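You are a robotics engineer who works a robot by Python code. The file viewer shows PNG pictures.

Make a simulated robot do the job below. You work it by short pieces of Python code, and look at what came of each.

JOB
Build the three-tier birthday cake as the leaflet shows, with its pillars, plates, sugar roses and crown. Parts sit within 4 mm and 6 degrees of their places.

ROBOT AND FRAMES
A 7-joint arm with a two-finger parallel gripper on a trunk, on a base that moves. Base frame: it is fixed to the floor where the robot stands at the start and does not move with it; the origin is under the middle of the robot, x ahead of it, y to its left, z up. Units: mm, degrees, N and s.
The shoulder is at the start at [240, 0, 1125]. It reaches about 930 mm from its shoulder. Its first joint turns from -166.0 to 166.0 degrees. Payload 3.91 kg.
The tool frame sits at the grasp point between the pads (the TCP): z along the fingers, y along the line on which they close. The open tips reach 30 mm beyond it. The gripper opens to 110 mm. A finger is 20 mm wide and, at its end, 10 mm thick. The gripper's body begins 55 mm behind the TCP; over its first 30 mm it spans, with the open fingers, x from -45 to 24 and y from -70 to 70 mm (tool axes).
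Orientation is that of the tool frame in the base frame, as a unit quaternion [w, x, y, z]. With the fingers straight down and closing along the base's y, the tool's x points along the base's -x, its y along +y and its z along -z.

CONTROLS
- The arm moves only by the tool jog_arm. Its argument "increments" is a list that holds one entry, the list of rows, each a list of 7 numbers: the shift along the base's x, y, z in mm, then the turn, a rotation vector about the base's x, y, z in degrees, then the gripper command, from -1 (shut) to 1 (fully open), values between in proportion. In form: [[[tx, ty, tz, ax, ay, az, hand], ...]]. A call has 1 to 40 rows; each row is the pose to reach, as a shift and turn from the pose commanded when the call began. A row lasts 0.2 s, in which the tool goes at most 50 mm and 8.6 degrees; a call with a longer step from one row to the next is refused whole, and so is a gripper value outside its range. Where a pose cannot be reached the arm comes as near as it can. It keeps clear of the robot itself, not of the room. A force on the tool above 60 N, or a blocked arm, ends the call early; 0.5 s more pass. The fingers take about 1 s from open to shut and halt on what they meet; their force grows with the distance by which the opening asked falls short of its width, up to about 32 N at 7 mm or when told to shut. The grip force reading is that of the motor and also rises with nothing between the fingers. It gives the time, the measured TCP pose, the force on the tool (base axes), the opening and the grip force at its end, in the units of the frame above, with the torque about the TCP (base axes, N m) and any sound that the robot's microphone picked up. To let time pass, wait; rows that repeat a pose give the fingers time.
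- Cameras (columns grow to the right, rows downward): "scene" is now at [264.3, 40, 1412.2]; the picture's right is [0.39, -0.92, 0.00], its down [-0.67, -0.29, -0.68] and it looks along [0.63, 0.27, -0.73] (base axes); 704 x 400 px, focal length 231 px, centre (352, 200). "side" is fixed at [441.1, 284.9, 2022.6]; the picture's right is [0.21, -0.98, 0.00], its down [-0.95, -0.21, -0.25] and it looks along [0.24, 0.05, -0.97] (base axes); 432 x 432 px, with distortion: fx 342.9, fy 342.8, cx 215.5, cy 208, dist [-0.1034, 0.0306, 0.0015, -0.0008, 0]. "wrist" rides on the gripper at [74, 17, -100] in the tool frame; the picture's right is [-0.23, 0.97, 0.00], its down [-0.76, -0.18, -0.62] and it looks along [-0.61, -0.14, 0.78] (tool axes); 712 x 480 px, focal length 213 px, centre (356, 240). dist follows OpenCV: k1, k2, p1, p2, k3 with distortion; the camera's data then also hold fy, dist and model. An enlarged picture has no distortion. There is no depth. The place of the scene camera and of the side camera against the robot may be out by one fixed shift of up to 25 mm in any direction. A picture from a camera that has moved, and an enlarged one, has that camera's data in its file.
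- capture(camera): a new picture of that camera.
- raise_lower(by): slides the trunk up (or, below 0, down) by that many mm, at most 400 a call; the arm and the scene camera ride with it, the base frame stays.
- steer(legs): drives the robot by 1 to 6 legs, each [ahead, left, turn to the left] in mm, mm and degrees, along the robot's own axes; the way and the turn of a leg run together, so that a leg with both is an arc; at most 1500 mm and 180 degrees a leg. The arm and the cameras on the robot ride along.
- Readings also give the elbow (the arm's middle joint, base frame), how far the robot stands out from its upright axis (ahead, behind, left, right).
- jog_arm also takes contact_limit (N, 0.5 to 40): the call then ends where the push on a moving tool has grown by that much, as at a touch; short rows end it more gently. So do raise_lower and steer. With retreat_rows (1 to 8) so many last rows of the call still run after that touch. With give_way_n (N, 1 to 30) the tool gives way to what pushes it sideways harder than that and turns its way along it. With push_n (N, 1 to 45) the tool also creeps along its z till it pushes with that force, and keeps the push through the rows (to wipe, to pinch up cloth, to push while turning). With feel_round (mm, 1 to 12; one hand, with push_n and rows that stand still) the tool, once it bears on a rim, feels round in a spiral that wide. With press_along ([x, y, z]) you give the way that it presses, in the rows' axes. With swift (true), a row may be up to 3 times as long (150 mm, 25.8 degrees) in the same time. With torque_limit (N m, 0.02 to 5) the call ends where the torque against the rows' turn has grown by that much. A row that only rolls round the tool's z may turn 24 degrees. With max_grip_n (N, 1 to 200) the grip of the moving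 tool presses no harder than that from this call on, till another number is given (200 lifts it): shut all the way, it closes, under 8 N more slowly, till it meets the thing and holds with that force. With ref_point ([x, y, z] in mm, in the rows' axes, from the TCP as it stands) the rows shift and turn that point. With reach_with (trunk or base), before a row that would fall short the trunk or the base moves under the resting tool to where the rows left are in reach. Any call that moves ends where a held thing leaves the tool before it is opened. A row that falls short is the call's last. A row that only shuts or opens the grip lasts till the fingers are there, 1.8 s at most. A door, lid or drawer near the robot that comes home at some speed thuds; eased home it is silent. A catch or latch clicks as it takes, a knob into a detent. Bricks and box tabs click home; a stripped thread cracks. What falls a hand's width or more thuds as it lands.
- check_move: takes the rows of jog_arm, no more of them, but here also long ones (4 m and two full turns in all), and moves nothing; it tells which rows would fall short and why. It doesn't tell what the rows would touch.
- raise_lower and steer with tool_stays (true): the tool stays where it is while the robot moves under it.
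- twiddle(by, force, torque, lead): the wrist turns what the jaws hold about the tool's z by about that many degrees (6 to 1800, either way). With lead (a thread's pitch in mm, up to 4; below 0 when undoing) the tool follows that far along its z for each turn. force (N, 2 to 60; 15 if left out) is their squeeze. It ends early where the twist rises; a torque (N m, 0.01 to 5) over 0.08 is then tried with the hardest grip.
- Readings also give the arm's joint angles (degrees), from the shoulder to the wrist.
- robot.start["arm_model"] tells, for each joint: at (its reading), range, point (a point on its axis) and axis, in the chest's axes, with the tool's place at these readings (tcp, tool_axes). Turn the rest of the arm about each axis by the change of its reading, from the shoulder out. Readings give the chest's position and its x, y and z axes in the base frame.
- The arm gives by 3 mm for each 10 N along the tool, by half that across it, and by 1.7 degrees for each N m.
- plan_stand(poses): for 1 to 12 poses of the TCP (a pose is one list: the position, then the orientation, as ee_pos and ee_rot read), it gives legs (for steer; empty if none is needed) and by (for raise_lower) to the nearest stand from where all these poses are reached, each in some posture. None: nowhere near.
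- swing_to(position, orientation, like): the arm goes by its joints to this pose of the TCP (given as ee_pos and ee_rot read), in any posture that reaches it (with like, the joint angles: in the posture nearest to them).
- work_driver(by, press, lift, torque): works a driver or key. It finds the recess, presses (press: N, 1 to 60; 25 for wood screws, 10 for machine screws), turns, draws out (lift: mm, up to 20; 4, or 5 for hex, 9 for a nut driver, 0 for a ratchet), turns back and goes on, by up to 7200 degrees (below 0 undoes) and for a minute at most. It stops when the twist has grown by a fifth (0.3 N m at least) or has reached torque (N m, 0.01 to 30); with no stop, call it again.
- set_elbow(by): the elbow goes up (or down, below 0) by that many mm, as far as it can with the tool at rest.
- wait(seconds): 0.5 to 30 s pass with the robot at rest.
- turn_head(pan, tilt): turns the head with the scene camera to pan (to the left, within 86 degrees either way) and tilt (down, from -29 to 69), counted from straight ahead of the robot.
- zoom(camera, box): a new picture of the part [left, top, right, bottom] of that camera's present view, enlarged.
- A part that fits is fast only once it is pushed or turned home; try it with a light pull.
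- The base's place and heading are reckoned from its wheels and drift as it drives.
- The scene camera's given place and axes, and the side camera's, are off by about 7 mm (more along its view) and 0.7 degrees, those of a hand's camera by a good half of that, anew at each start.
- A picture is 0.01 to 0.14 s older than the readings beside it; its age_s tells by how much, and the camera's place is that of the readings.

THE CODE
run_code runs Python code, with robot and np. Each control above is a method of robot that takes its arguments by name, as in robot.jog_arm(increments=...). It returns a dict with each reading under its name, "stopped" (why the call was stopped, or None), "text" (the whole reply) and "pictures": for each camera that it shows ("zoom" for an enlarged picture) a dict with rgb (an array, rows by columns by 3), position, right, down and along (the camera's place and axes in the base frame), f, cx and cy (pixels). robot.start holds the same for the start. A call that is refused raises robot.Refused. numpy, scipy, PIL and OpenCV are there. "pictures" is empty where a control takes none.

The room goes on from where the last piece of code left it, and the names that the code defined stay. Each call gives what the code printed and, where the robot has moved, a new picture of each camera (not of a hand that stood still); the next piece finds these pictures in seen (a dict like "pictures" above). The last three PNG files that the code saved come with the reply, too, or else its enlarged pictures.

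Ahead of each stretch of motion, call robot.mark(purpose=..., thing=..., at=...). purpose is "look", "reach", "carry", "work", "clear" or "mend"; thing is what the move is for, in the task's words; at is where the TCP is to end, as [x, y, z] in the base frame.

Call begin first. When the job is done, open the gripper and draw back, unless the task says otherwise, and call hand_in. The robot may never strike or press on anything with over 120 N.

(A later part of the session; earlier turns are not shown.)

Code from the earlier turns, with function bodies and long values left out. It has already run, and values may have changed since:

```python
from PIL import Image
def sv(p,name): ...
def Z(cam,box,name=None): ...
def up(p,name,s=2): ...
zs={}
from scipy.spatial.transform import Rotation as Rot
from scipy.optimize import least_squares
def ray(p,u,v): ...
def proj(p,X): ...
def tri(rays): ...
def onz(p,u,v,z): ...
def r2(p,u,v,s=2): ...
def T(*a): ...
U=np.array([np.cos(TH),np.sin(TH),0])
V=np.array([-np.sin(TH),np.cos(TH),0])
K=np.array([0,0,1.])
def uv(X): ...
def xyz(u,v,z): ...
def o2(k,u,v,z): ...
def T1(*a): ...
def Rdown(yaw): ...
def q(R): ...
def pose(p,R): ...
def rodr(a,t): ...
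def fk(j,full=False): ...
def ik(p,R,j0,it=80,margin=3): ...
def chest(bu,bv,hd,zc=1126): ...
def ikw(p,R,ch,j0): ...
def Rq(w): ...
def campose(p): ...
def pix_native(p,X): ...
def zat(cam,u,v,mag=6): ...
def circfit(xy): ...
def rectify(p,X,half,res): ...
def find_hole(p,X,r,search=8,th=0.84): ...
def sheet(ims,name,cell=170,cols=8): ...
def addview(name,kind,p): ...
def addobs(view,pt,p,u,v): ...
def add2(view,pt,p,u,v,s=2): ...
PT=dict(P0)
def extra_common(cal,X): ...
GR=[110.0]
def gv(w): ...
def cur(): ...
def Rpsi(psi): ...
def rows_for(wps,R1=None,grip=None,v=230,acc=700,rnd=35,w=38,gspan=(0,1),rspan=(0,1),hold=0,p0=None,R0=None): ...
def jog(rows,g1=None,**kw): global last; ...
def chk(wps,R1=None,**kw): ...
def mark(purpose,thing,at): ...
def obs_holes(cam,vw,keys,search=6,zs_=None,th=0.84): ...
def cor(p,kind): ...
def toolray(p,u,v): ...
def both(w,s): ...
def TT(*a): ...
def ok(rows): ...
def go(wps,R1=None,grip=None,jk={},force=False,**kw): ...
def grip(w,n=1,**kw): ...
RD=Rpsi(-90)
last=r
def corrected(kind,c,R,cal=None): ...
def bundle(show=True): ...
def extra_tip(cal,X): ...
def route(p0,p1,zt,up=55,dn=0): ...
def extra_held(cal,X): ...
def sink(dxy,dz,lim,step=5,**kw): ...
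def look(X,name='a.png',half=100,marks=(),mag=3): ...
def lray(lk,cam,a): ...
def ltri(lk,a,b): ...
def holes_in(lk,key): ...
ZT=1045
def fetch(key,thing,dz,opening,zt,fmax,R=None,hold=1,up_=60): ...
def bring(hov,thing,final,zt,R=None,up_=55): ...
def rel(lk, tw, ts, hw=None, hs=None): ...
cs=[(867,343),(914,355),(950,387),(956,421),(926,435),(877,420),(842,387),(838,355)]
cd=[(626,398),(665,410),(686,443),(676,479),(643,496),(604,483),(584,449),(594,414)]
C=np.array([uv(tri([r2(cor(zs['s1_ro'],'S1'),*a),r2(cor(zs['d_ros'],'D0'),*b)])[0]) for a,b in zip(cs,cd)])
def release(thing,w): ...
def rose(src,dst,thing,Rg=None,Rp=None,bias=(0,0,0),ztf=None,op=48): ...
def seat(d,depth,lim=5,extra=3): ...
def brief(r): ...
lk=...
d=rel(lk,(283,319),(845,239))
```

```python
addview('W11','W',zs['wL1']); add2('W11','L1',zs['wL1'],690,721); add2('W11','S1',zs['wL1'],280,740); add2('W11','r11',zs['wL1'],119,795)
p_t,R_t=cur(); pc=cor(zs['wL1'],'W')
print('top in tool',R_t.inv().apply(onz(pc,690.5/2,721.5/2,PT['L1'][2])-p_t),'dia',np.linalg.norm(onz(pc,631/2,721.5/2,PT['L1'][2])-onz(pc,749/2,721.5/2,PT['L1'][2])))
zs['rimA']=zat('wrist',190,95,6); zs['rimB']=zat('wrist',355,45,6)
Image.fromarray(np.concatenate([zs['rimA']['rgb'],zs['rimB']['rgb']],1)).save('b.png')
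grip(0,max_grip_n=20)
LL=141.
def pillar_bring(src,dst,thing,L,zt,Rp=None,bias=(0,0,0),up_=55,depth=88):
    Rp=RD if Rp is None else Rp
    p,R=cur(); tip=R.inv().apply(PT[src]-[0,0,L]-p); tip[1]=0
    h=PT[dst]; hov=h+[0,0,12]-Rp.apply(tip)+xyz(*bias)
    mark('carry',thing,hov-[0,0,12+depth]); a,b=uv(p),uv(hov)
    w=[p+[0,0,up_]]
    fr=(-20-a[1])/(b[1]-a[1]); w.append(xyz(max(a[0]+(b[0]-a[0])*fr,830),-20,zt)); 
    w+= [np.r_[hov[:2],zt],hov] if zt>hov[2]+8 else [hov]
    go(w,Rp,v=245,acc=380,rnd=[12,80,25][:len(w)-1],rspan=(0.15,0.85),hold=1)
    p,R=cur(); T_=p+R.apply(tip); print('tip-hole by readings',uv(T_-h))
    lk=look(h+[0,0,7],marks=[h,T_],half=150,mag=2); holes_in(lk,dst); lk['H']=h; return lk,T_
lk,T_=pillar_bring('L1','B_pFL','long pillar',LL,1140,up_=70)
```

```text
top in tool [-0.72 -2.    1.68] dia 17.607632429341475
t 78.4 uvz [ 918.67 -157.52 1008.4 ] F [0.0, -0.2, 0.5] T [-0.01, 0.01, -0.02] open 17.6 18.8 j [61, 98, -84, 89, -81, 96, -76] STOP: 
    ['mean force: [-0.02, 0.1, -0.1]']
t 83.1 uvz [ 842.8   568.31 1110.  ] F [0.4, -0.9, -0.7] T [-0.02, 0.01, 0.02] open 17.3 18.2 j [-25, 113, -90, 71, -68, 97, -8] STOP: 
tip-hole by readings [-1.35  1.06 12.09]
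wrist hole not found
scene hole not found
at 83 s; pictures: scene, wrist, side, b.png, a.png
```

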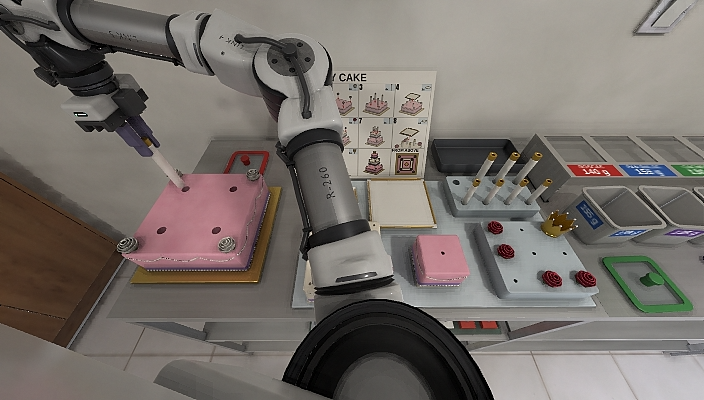

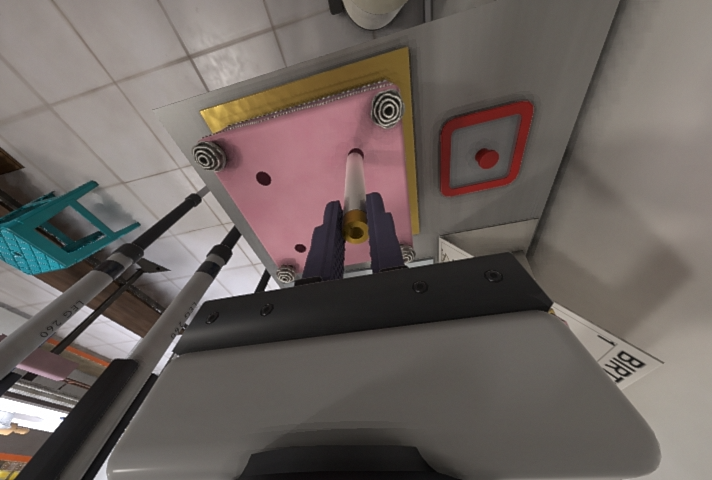

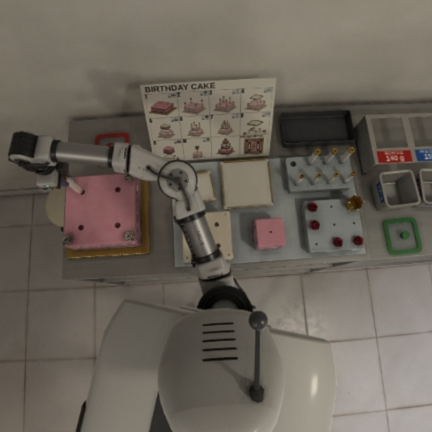

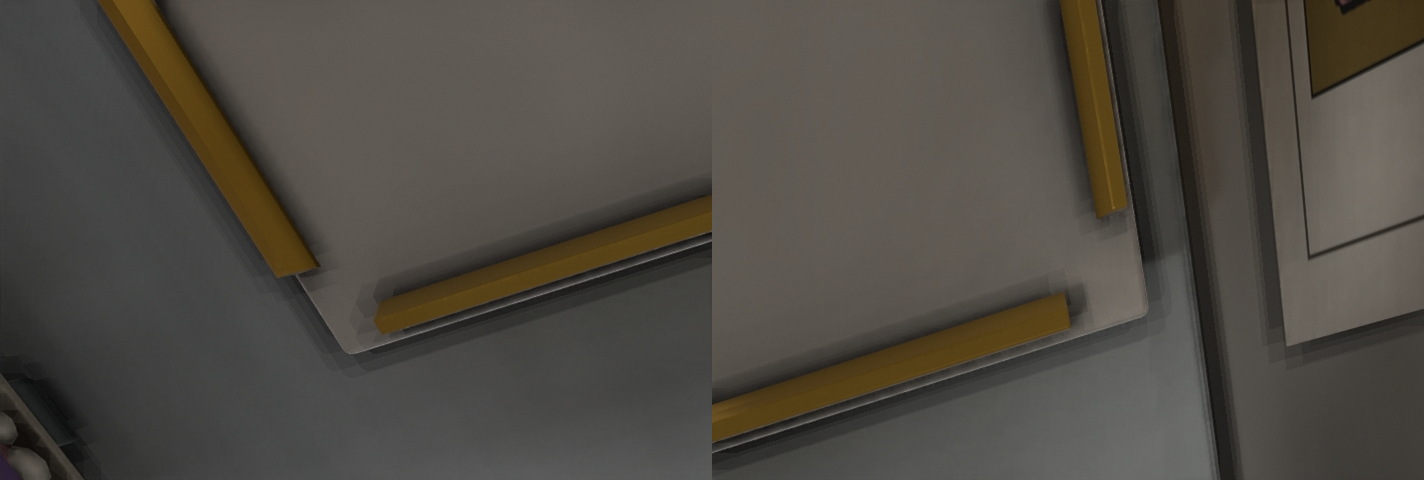

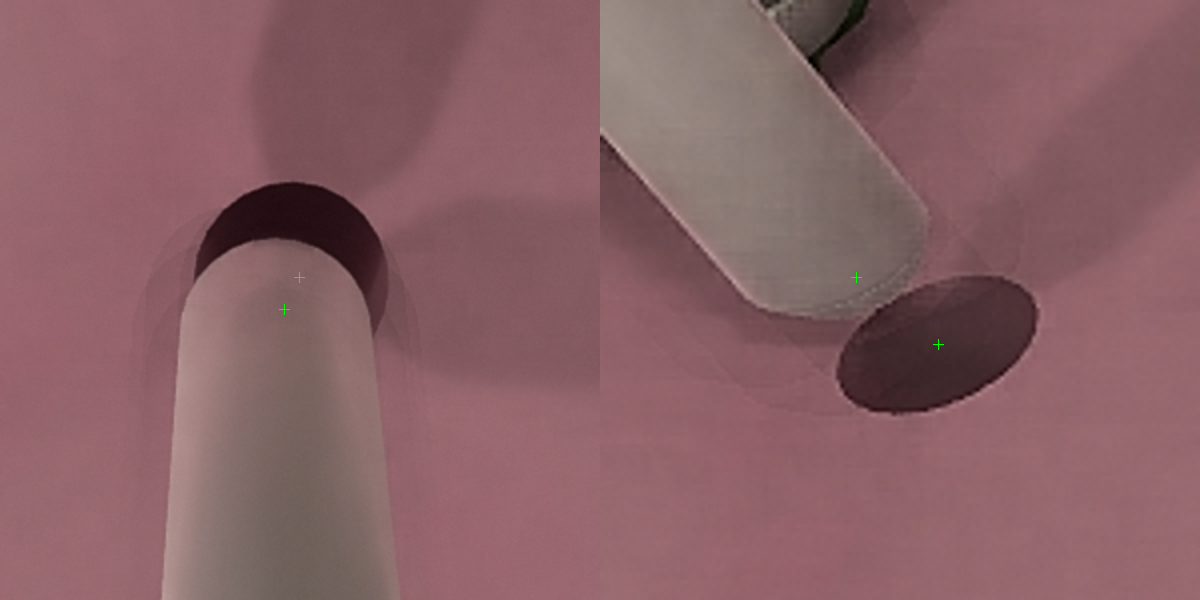

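```python
def onplane(r,z): o,d=r; return o+d*(z-o[2])/d[2]
def fitc(lk,cam,pts,z,r):
    xy=np.array([onplane(lray(lk,cam,a),z)[:2] for a in pts]); s=least_squares(lambda c:np.linalg.norm(xy-c,axis=1)-r,lk['H'][:2]); return np.r_[s.x,z],np.abs(s.fun).max()
def relp(lk,hw,pw,ps,rh,rp,hs=None):
    H=lk['H']; Hw,e=fitc(lk,'wrist',hw,H[2],rh)
    Hs=lk.get('scene_h',H) if hs is None else onplane(lray(lk,'scene',hs),H[2])
    rw=[lray(lk,'wrist',a) for a in pw]; rs=[lray(lk,'scene',a) for a in ps]
    def f(x):
        a=[np.linalg.norm((onplane(r,H[2]+x[2])-Hw-x)[:2])-rp for r in rw]; b=[(np.linalg.norm((onplane(r,H[2]+x[2])-Hs-x)[:2])-rp)*0.6 for r in rs]; return np.r_[a,b]
    s=least_squares(f,[0,0,13.]); print('hole(wrist)',uv(Hw-H),round(e,2),'foot-hole',uv(s.x),'res',np.round(s.fun,1)); return uv(s.x)
d=relp(lk,[(194,275),(205,235),(240,198),(292,182),(345,198),(378,235),(388,280),(381,315)],[(184,308),(200,275),(235,248),(276,238),(320,249),(352,276),(368,305)],[(748,297),(790,313),(835,309),(880,290),(915,258),(930,218)],9.75,8.8,hs=(938,344))
```

```text
hole(wrist) [-1.09 -0.56  0.  ] 0.29 foot-hole [-1.2   0.86 16.25] res [ 0.2  0.1 -0.1 -0.1 -0.   0.   0.2  0.  -0.1  0.   0.1 -0.1  0.1]
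at 83 s; pictures: none, as the robot has not moved
```

```python
okk=seat(d,87,lim=6,extra=8)
lk=look(PT['B_pFL']+[0,0,25],half=200,mag=1)
```

```text
t 88.1 uvz [ 844.25  566.12 1013.9 ] F [0.1, 0.1, 1.2] T [-0.01, 0.0, 0.03] open 17.3 18.2 j [-23, 107, -94, 79, -73, 89, -5] STOP: stopped in row 22: the force on the tool changed by as much 
went down 96.1 expected 103.3
at 88 s; pictures: scene, wrist, side, a.png
```

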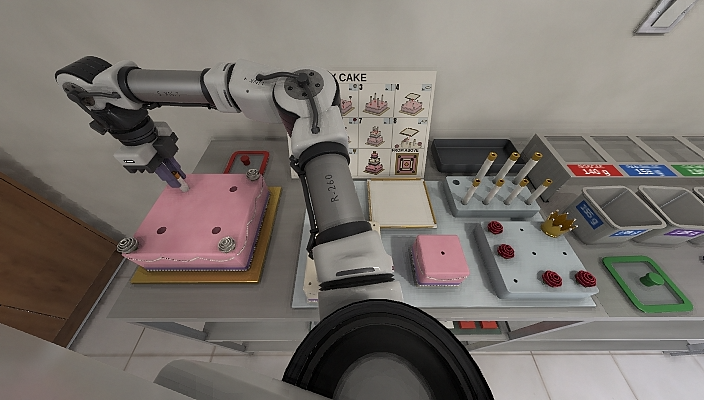

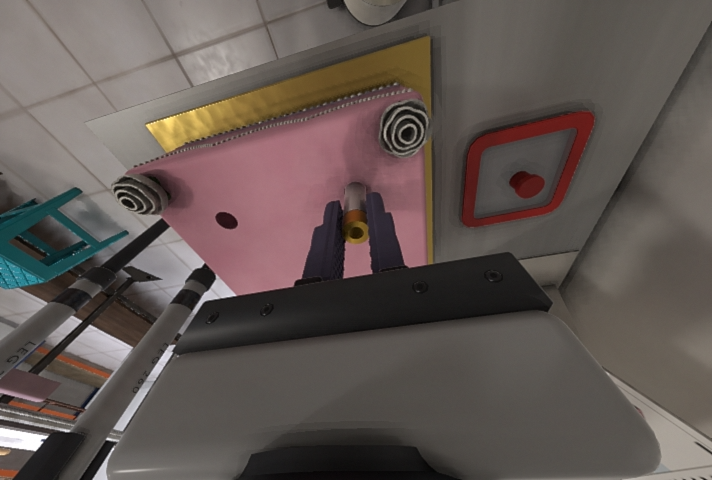

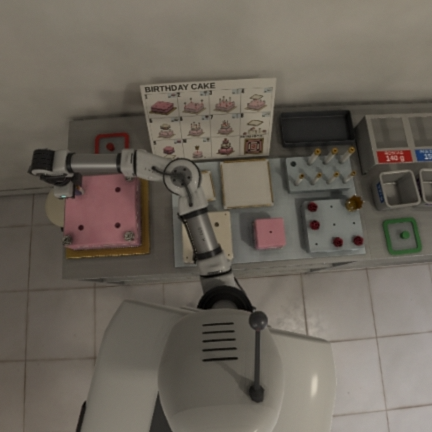

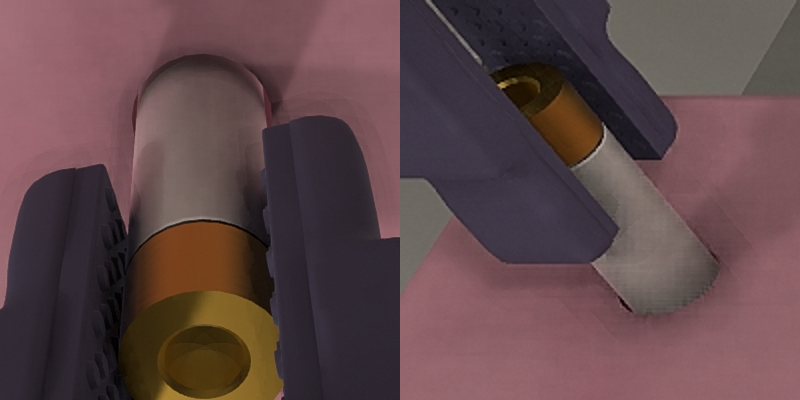

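```python
LL=138.
def pillar_fetch(src,thing,op=34,R=None,up_=62,over=75):
    R=RD if R is None else R
    g=PT[src]+[0,0,2]; mark('reach',thing,g); p0=cur()[0]; a,b=uv(p0),uv(g); zt=max(p0[2]+up_,g[2]+over)
    w=[p0+[0,0,up_]]; um=a[0]+(b[0]-a[0])*(133-a[1])/(b[1]-a[1])
    if um<790: w.append(xyz(um+(790-um)*1.25,133,(p0[2]+up_+g[2]+over)/2))
    w+=[g+[0,0,over],g]
    go(w,R,op,v=245,acc=380,rnd=[25,300,35] if len(w)==4 else [25,35],gspan=(0.15,0.6),rspan=(0.1,0.8),hold=1); print('err',uv(cur()[0]-g))
    grip(0,max_grip_n=20)
release('long pillar',30)
pillar_fetch('L2','long pillar')
lk,T_=pillar_bring('L2','B_pNL','long pillar',LL,1138,up_=70)
```

```text
t 88.6 uvz [ 844.5   566.99 1012.3 ] F [1.4, -0.5, -0.2] T [0.02, -0.03, 0.0] open 30.1 0.1 j [-23, 107, -94, 78, -73, 89, -5] STOP: 
    ['mean force: [0.32, 0.02, 0.2]']
t 93.4 uvz [ 918.32 -215.68 1009.6 ] F [0.4, -0.5, 1.1] T [-0.03, 0.01, 0.01] open 33.3 0.1 j [62, 98, -84, 80, -82, 97, -86] STOP: 
err [ 0.82 -0.37  0.83]
t 94.8 uvz [ 918.83 -215.72 1009.7 ] F [0.2, 0.0, -0.6] T [0.02, 0.02, 0.0] open 17.5 18.6 j [61, 98, -84, 80, -82, 97, -86] STOP: 
    ['mean force: [-0.01, -0.24, 0.13]']
t 99.7 uvz [ 724.28  570.04 1108.8 ] F [-1.0, -0.3, -0.9] T [0.03, -0.03, 0.01] open 17.5 18.7 j [-24, 112, -81, 90, -68, 98, 12] STOP: 
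tip-hole by readings [-0.57  2.36 12.56]
wrist hole not found
scene hole not found
at 100 s; pictures: scene, wrist, side, a.png
```

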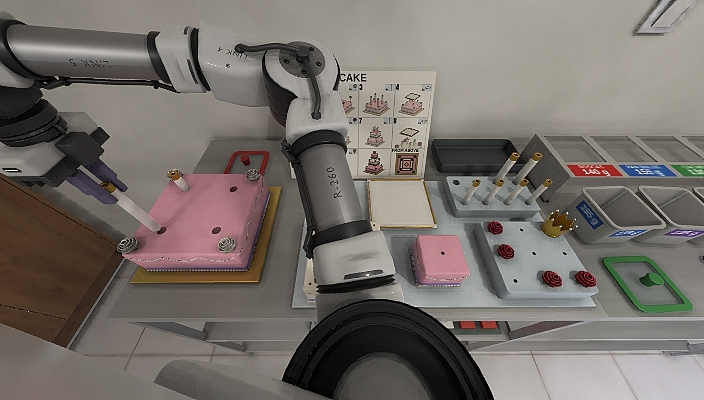

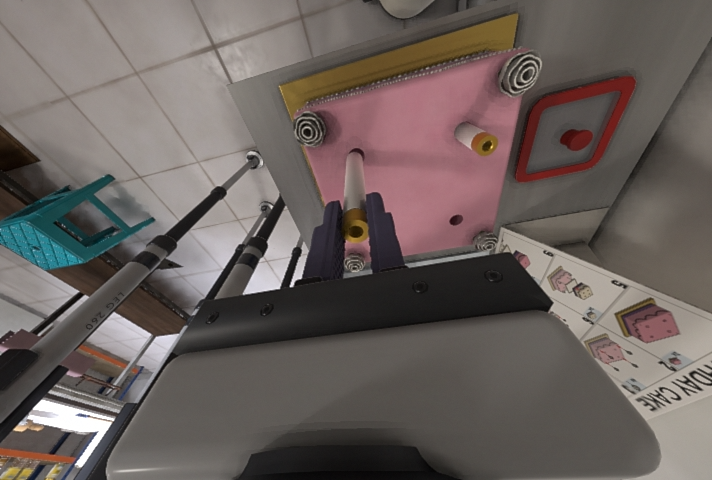

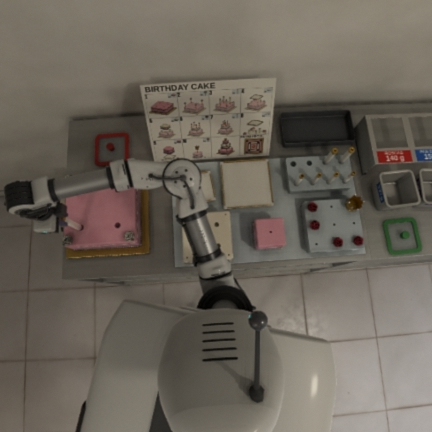

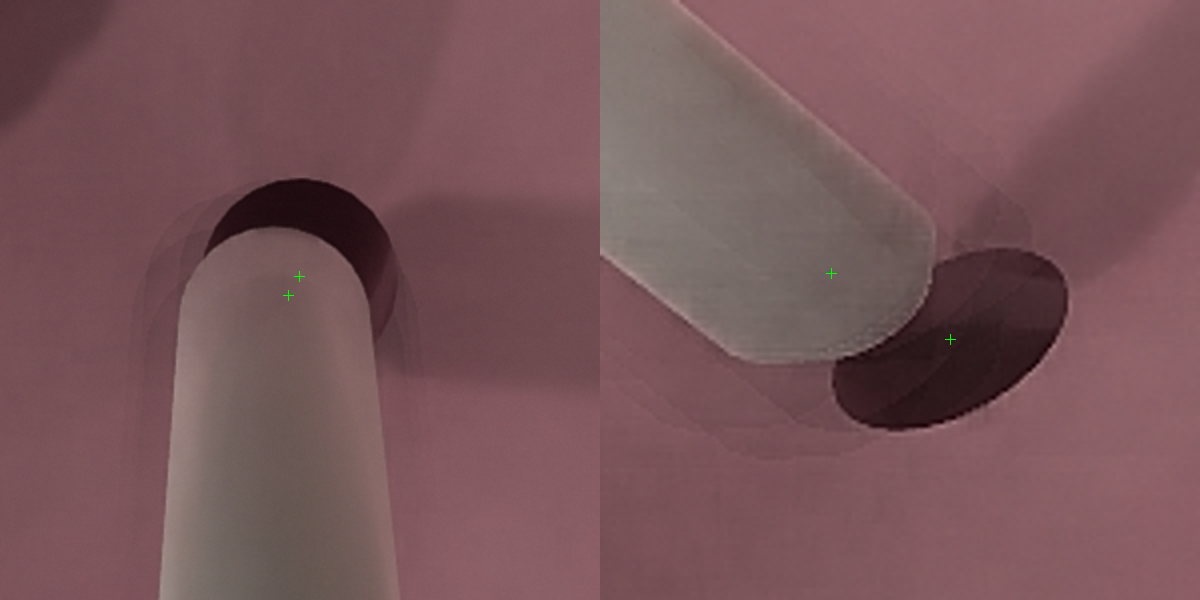

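```python
d=relp(lk,[(204,254),(222,216),(255,189),(300,179),(345,190),(380,222),(397,270),(391,312)],[(183,298),(198,265),(232,237),(274,226),(318,237),(350,263),(368,298)],[(728,352),(775,362),(830,354),(880,333),(918,298),(934,255),(929,215)],9.75,8.8,hs=(950,339.5))
if abs(d[0])<4 and abs(d[1])<4 and seat(d,80.5,lim=6,extra=5):
    release('long pillar',30)
    pillar_fetch('L3','long pillar')
    lk,T_=pillar_bring('L3','B_pFR','long pillar',LL,1138,up_=70)
```

```text
hole(wrist) [-0.25 -0.53  0.  ] 0.16 foot-hole [-1.98  1.09 13.68] res [ 0.1  0.1 -0.  -0.  -0.1  0.   0.1  0.1 -0.3 -0.1  0.2  0.2 -0.2  0. ]
t 104.7 uvz [ 724.77  567.41 1014.3 ] F [0.2, -0.3, 1.1] T [0.01, 0.01, -0.02] open 17.5 18.2 j [-23, 105, -88, 97, -74, 90, 15] STOP: stopped in row 21: the force on the tool changed by as much 
went down 94.5 expected 94.2
t 105.4 uvz [ 725.3   567.78 1013.9 ] F [-0.5, 0.1, -0.3] T [0.03, 0.02, 0.02] open 30.1 0.0 j [-23, 105, -88, 97, -74, 90, 15] STOP: 
    ['mean force: [0.08, 0.02, 0.3]']
t 110.6 uvz [ 917.32 -273.96 1006.5 ] F [0.9, 0.3, 0.6] T [-0.04, 0.03, -0.02] open 34.3 0.2 j [60, 98, -86, 70, -84, 97, -95] STOP: 
err [-0.43 -0.33 -2.25]
t 112.0 uvz [ 917.17 -273.4  1008.6 ] F [0.6, 0.0, -0.6] T [0.02, 0.01, -0.01] open 17.4 18.0 j [60, 98, -86, 70, -84, 97, -95] STOP: 
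    ['mean force: [-0.08, -0.07, 0.35]']
t 116.4 uvz [ 844.64  446.69 1107.4 ] F [0.3, -0.4, -0.2] T [-0.02, 0.03, -0.02] open 17.4 18.1 j [-4, 113, -82, 93, -66, 96, -7] STOP: 
tip-hole by readings [ 0.44 -0.58 12.28]
wrist hole not found
scene hole not found
at 116 s; pictures: scene, wrist, side, a.png
```

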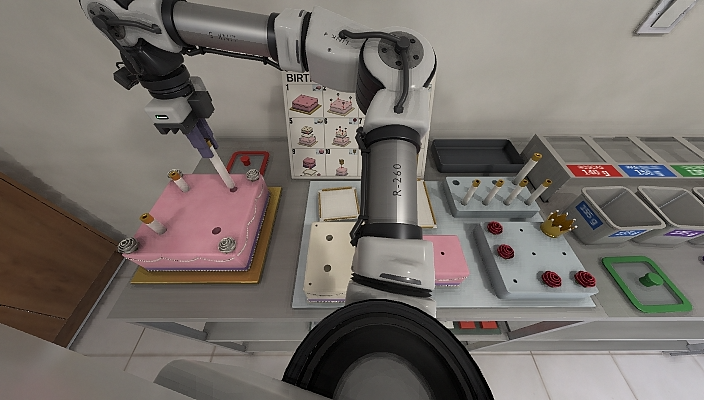

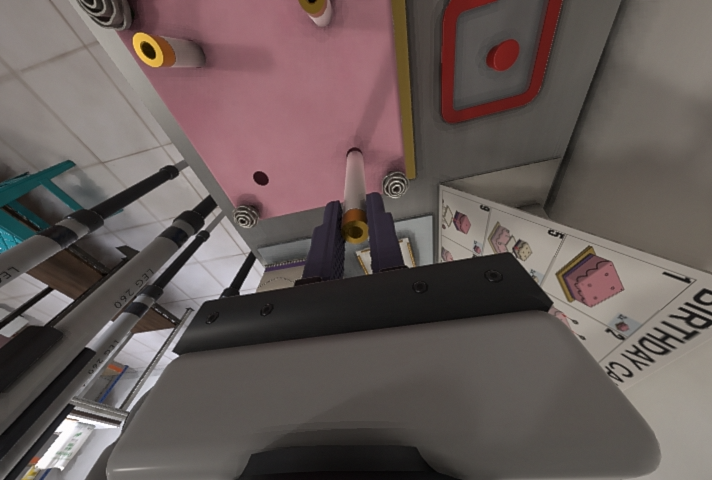

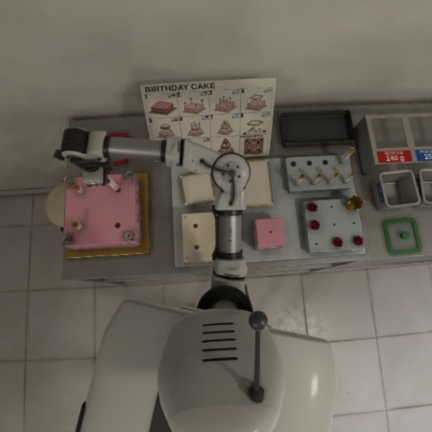

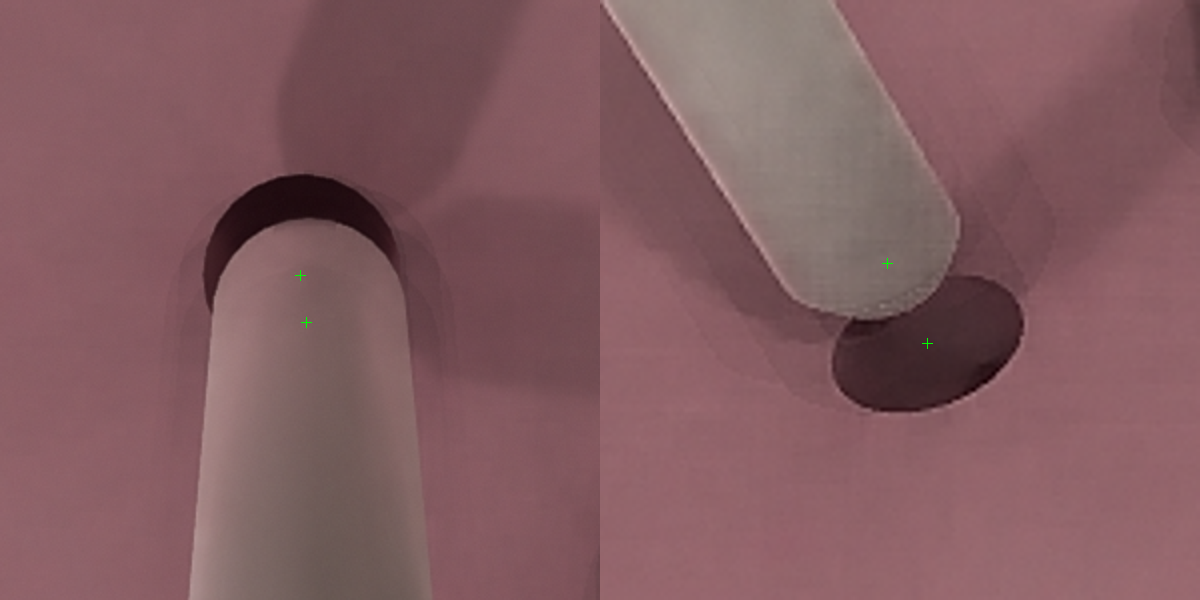

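```python
d=relp(lk,[(210,310),(203,272),(216,224),(252,187),(301,174),(348,186),(382,216),(397,248)],[(215,298),(230,259),(264,229),(311,217),(355,229),(388,257),(405,292)],[(787,292),(820,312),(865,317),(912,303),(945,272),(959,235),(956,210)],9.75,8.8,hs=(928,343))
if abs(d[0])<4 and abs(d[1])<4 and seat(d,80.5,lim=6,extra=5):
    release('long pillar',30)
    pillar_fetch('L4','long pillar')
    lk,T_=pillar_bring('L4','B_pNR','long pillar',LL,1138,up_=70)
```

```text
hole(wrist) [ 0.13 -0.36  0.  ] 0.21 foot-hole [ 0.91  0.73 13.18] res [ 0.1  0.1 -0.  -0.1 -0.1  0.1  0.2  0.1 -0.2  0.1  0.2 -0.1 -0.2  0.2]
t 121.2 uvz [ 843.39  446.32 1011.2 ] F [0.0, -0.5, 0.6] T [0.01, 0.01, 0.0] open 17.4 18.1 j [-3, 107, -89, 99, -73, 88, -4] STOP: stopped in row 20: the force on the tool changed by as much 
went down 96.2 expected 93.7
t 121.7 uvz [ 843.49  446.29 1011.1 ] F [-0.6, -0.5, 0.2] T [0.01, 0.01, 0.02] open 30.2 0.1 j [-3, 107, -89, 99, -73, 88, -4] STOP: 
    ['mean force: [0.14, -0.01, 0.08]']
t 126.7 uvz [ 917.6  -331.05 1008.9 ] F [-0.3, -0.6, -0.6] T [-0.01, 0.03, -0.01] open 34.5 0.1 j [57, 98, -86, 56, -86, 97, -106] STOP: 
err [0.14 0.66 0.11]
t 127.9 uvz [ 917.82 -331.01 1008.9 ] F [0.2, -0.2, -0.4] T [-0.03, 0.0, 0.01] open 17.8 18.5 j [57, 98, -86, 56, -86, 97, -106] STOP: 
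    ['mean force: [0.03, 0.2, 0.04]']
t 132.6 uvz [ 723.18  445.73 1108.4 ] F [-0.2, 0.5, 0.5] T [-0.02, 0.04, -0.04] open 17.8 18.4 j [-4, 111, -73, 111, -64, 97, 14] STOP: 
tip-hole by readings [-1.26 -2.02 12.96]
wrist hole not found
scene hole not found
at 133 s; pictures: scene, wrist, side, a.png
```

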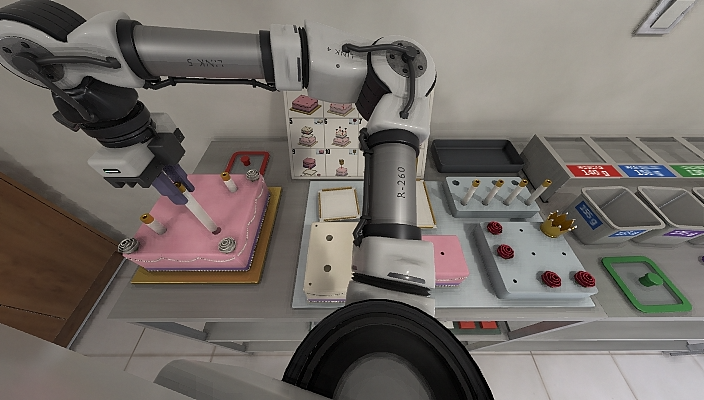

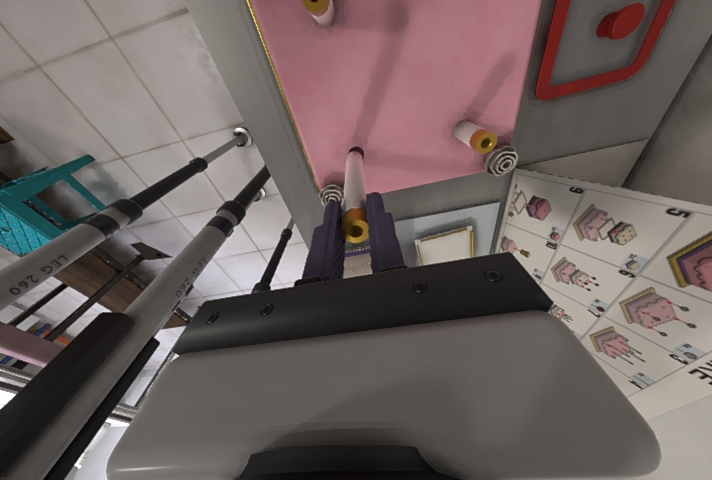

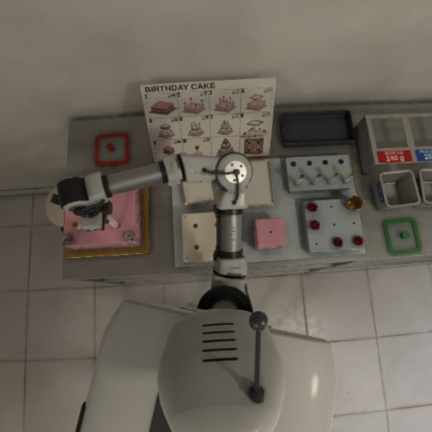

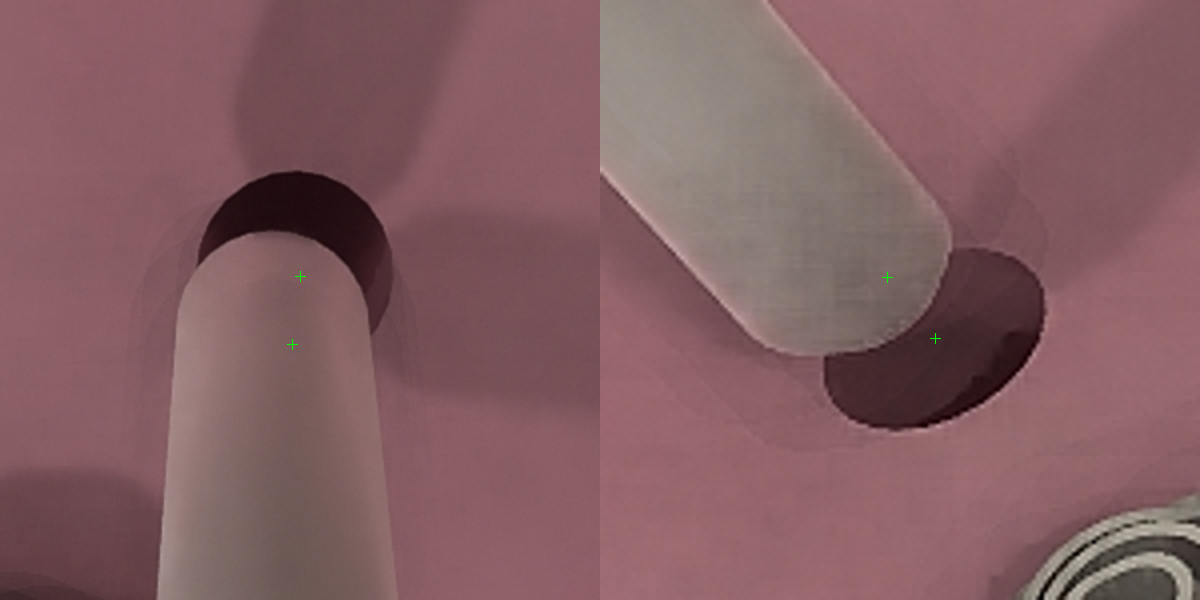

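```python
d=relp(lk,[(198,260),(212,216),(248,183),(295,171),(342,183),(377,216),(392,265),(385,308)],[(181,302),(196,268),(228,242),(272,230),(316,241),(350,268),(368,305)],[(756,340),(790,353),(840,353),(890,337),(930,304),(950,258),(946,220)],9.75,8.8,hs=(935,339))
if abs(d[0])<4 and abs(d[1])<4 and seat(d,81,lim=6,extra=5):
    release('long pillar',30)
def crop(p,u,v,h,m):
    return np.array(Image.fromarray(p['rgb']).crop((u-h,v-h,u+h,v+h)).resize((2*h*m,2*h*m),Image.BICUBIC))
def bright(a,g=0.7): return (255*(a/255.)**g).astype(np.uint8)
t=[crop(zs['rimA'],345,295,80,4),crop(zs['rimB'],385,260,80,4)]
Image.fromarray(bright(np.concatenate(t,1))).save('a.png')
t=[crop(zs['w_m2'],515,70,40,5),crop(zs['w_m2'],585,95,40,5),crop(zs['w_m2'],440,330,40,5)]
t2=[crop(zs['w1_sp'],520,80,40,5),crop(zs['w1_sp'],240,190,40,5),crop(zs['w1_sp'],480,345,40,5)]
Image.fromarray(bright(np.concatenate([np.concatenate(t,1),np.concatenate(t2,1)],0))).save('b.png')
```

```text
hole(wrist) [-0.6   0.17  0.  ] 0.29 foot-hole [-1.87  0.31 14.84] res [ 0.1  0.1 -0.1 -0.  -0.1  0.1  0.2  0.1 -0.1 -0.1  0.1  0.1 -0.1 -0. ]
t 137.5 uvz [ 725.33  447.09 1013.3 ] F [-0.6, 0.7, 0.4] T [0.02, -0.01, 0.0] open 17.8 18.4 j [-3, 105, -83, 117, -74, 90, 16] STOP: stopped in row 21: the force on the tool changed by as much 
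went down 95.1 expected 95.8
t 138.3 uvz [ 725.43  447.06 1013.3 ] F [-1.0, -0.3, -0.4] T [0.01, -0.02, 0.01] open 30.2 0.1 j [-3, 105, -83, 117, -74, 90, 16] STOP: 
    ['mean force: [0.22, -0.15, 0.49]']
at 138 s; pictures: scene, wrist, side, a.png, b.png
```

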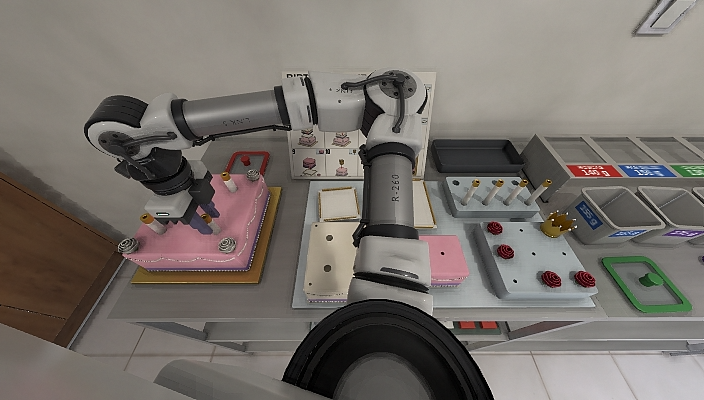

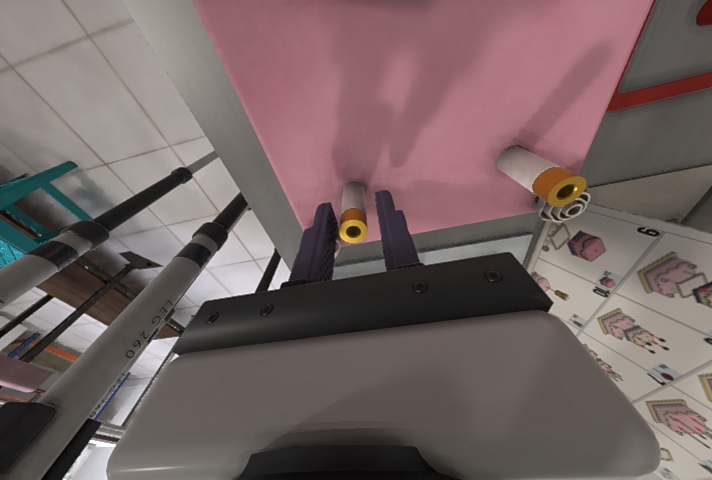

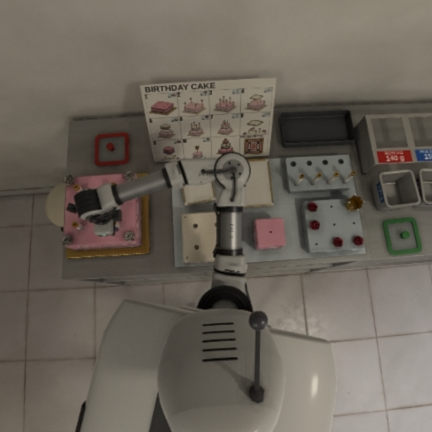

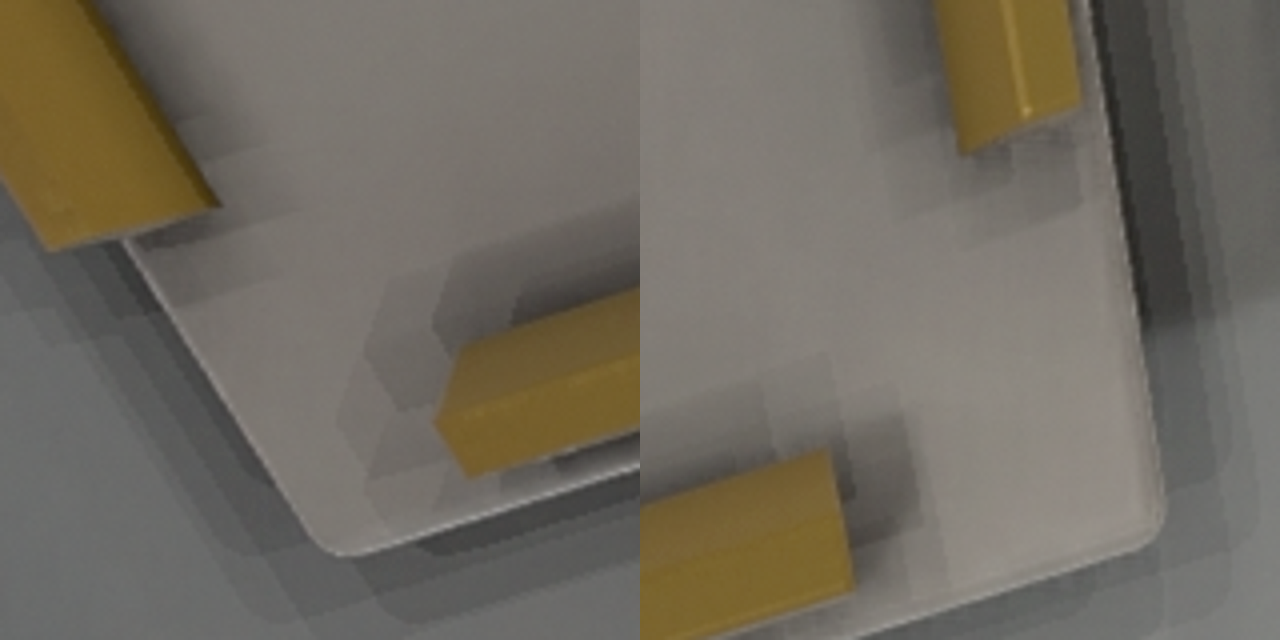

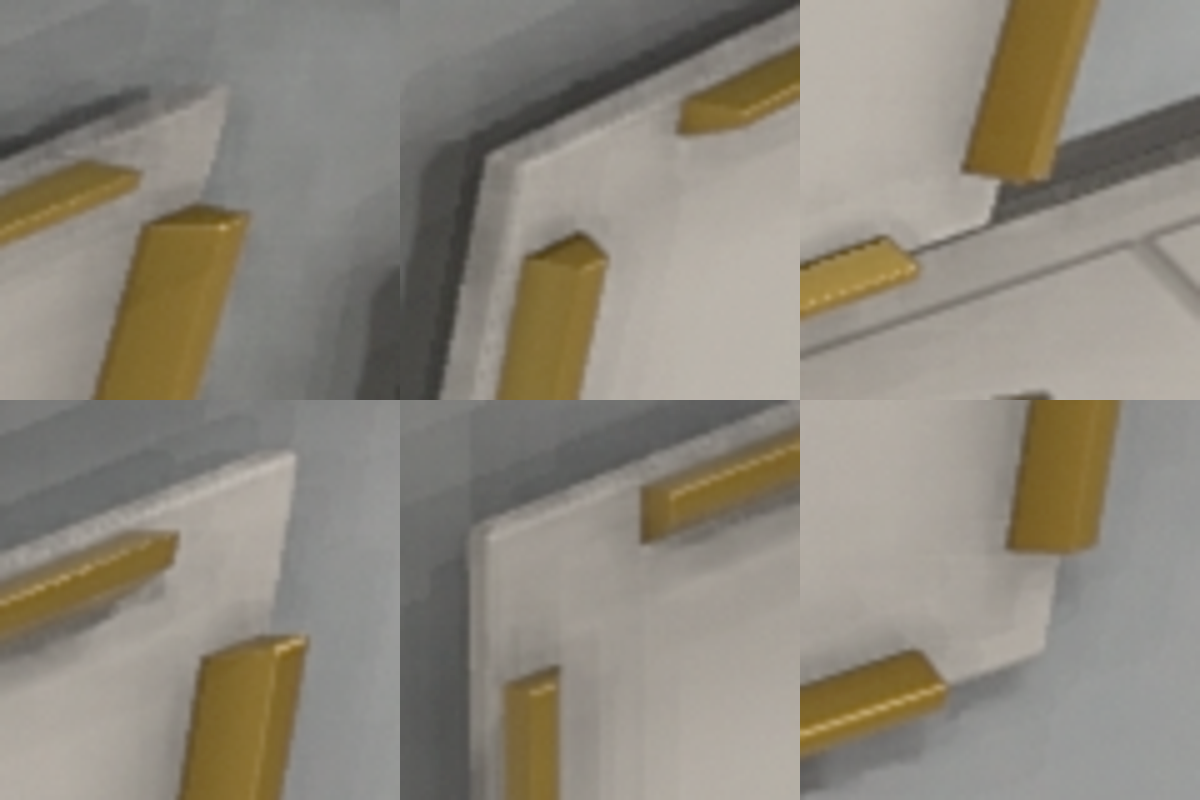

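```python
A=cor(zs['rimA'],'W');B=cor(zs['rimB'],'W')
ra=lambda x,y: ray(A,265+x/4,215+y/4); rb=lambda x,y: ray(B,305+(x-640)/4,180+y/4)
zp=PT['BP_NR'][2]; print('plate z',zp,[uv(PT[k]) for k in ['BP_NL','BP_NR','BP_FL','BP_FR']],[uv(PT[k]) for k in ['SP_NL','SP_NR','SP_FL','SP_FR']],uv(PT['tray_FL']))
print('corners',uv(onplane(ra(331,560),zp)),uv(onplane(rb(1166,541),zp)))
print('bottom inner: near',uv(onplane(ra(220,206),zp)),'right',uv(onplane(ra(462,345),zp)),uv(onplane(rb(830,449),zp)),'far',uv(onplane(rb(963,154),zp)))
for h in [5,6,7,8]:
    print(h,'near top outer',uv(onplane(ra(48,250),zp+h))[:2],'right top in/out',uv(onplane(ra(436,420),zp+h))[:2],uv(onplane(ra(470,476),zp+h))[:2],uv(onplane(rb(854,590),zp+h))[:2],'far top in/out',uv(onplane(rb(1025,115),zp+h))[:2],uv(onplane(rb(1081,103),zp+h))[:2])
```

```text
plate z 880.7804834531311 [array([774.94,  97.97, 880.6 ]), array([776.08, -75.44, 880.78]), array([947.17,  99.57, 880.76]), array([948.52, -74.46, 880.7 ])] [array([795.98, 232.73, 880.1 ]), array([808.72, 123.74, 879.88]), array([904.21, 245.84, 880.  ]), array([917.14, 137.09, 880.13])] [956.39 277.34 864.76]
corners [775.36 -75.64 880.78] [948.86 -74.2  880.78]
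bottom inner: near [779.47 -64.59 880.78] right [785.32 -70.57 880.78] [938.1  -69.24 880.78] far [944.14 -63.02 880.78]
5 near top outer [775.61 -64.65] right top in/out [785.93 -72.64] [785.92 -74.53] [938.01 -73.16] far top in/out [946.13 -62.93] [947.96 -63.06]
6 near top outer [776.32 -64.72] right top in/out [786.58 -72.68] [786.58 -74.55] [937.99 -73.19] far top in/out [946.08 -63.01] [947.91 -63.14]
7 near top outer [777.02 -64.79] right top in/out [787.24 -72.71] [787.24 -74.57] [937.98 -73.22] far top in/out [946.03 -63.08] [947.85 -63.21]
8 near top outer [777.72 -64.85] right top in/out [787.9  -72.74] [787.9 -74.6] [937.97 -73.25] far top in/out [945.99 -63.16] [947.8  -63.29]
at 138 s; pictures: none, as the robot has not moved
```

```python
def chest_now():
    return np.array(last['chest position'],float),np.array(last['chest axes'],float).T
def Rz(a): return Rot.from_euler('z',a,degrees=True)
def Rax(ax,a): return Rot.from_rotvec(np.array(ax)*np.radians(a))
def plate_frame(keys):
    NL,NR,FL,FR=[PT[k] for k in keys]; c=(NL+NR+FL+FR)/4; e=(FL-NL+FR-NR)/2; e2=(NL-NR+FL-FR)/2
    a=(np.arctan2(e@V,e@U)+np.arctan2(-e2@U,e2@V))/2; return c,np.degrees(a),(np.linalg.norm(e)+np.linalg.norm(e2))/2
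cB,aB,wB=plate_frame(['BP_NL','BP_NR','BP_FL','BP_FR']); print(uv(cB),aB,wB)
cake=np.mean([PT[k] for k in ['B_pFL','B_pFR','B_pNL','B_pNR']],0); print(uv(cake),plate_frame(['B_rNL','B_rNR','B_rFL','B_rFR'])[1:])
th=28.; t_=np.radians(th); f2=np.array([np.sin(t_),-np.cos(t_)]); n2=np.array([np.cos(t_),np.sin(t_)])
nD=n2@[2.7,5.5]; nA=n2@[0,-3]; ftip=nD/n2[0]*f2[0]; tcp2=(nD+nA)/2*n2+(ftip-30.3)*f2; print('tcp in section',tcp2,'width',nD-nA)
RG=Rz(aB)*Rax(U,-th)*Rpsi(-180)
gP=cB+Rz(aB).apply(V*(wB/2-tcp2[0]))+K*tcp2[1]; print(uv(gP))
ch=chest_now(); j=np.array(last['joint angles']); off=gP-cB
for nm,c,a in [('pick',cB,0),('up40',cB+[0,0,40],0),('up100',cB+[0,0,100],15),('b',xyz(850,100,1040),45),('c',xyz(820,300,1055),80),('over',cake+[0,0,95],90),('place',cake+[0,0,60],90),('over135',cake+[0,0,95],180)]:
    j,e=ikw(c+Rz(a).apply(off),Rz(a)*RG,ch,j); print(nm,j.round(),round(e,1))
p0=cur()[0]; pre=gP-RG.apply([0,0,22])
wps=[p0+[0,0,62],xyz(820,260,1075),gP-RG.apply([0,0,90]),pre]
rows,_=rows_for(wps,RG,16,v=245,acc=380,rnd=[25,120,40],gspan=(0.2,0.6),rspan=(0.12,0.85),hold=1); print(len(rows),robot.check_move(increments=[rows])['text'])
```

```text
[861.68  11.91 880.71] 0.4191249370949292 173.0312760057817
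[784.06 507.11 955.31] (np.float64(0.01523869622764461), np.float64(202.23263680687904))
tcp in section [-11.41  25.26] width 6.374466784399175
[860.96 109.84 905.97]
pick [  30.  111. -108.  120.  -89.   91.   70.] 0.0
up40 [  32.  114. -103.  120.  -85.   93.   68.] 0.0
up100 [ 40. 121. -92. 128. -83.  93.  55.] 0.0
b [ 43. 121. -73. 139. -79.  94.  38.] 0.2
c [ 20. 121. -68. 140. -79.  92.  29.] 0.1
over [-19. 121. -85. 119. -84.  95.  32.] 0.2
place [-20. 119. -89. 121. -87.  92.  35.] 0.0
over135 [ 18.  97. -71. 122. -74.  75. -89.] 0.0
20 every row is in reach
at 138 s; pictures: scene, wrist, side
```

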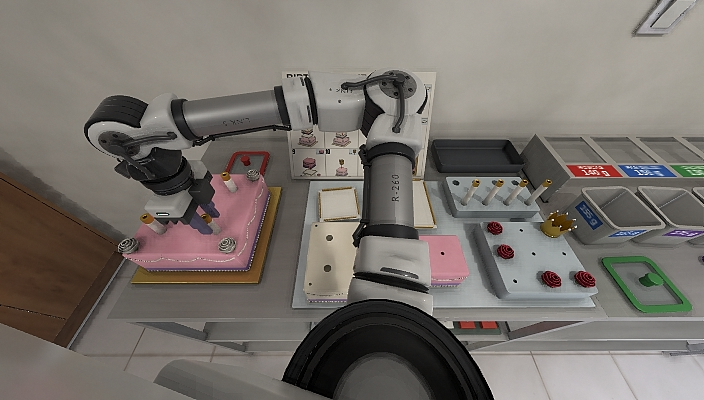

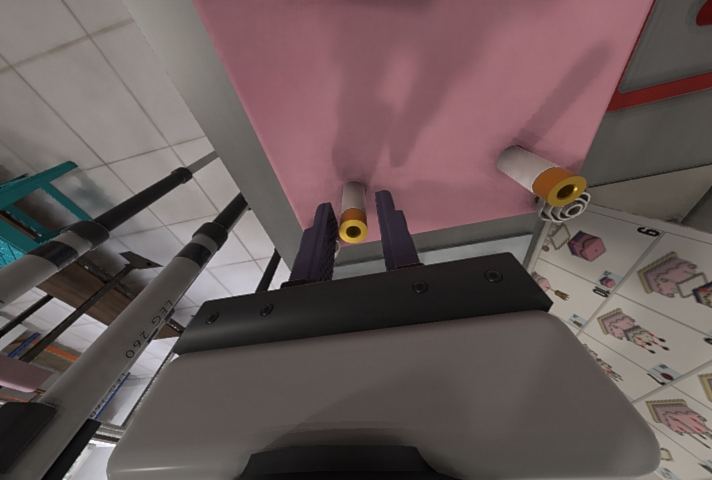

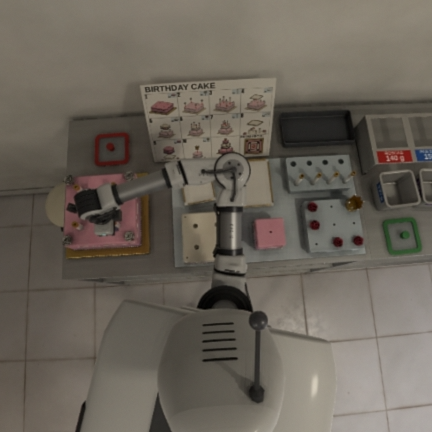

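```python
mark('reach','large plate',gP)
jog(rows); print('err',uv(cur()[0]-pre),np.degrees((cur()[1]*RG.inv()).as_rotvec()))
zs['wP']=Z('wrist',[150,60,712,330]); up(zs['wP'],'a.png')
lk=look(cB+Rz(aB).apply(V*wB/2)+K*8,'b.png',half=200,mag=2)
```

```text
t 142.5 uvz [860.43 119.36 924.1 ] F [-0.6, 1.4, 0.4] T [0.0, -0.02, -0.02] open 16.5 0.0 j [30, 109, -104, 119, -88, 96, 70] STOP: 
err [-0.46 -0.81 -1.29] [-0.09  0.14 -0.1 ]
at 143 s; pictures: scene, wrist, side, a.png, b.png
```

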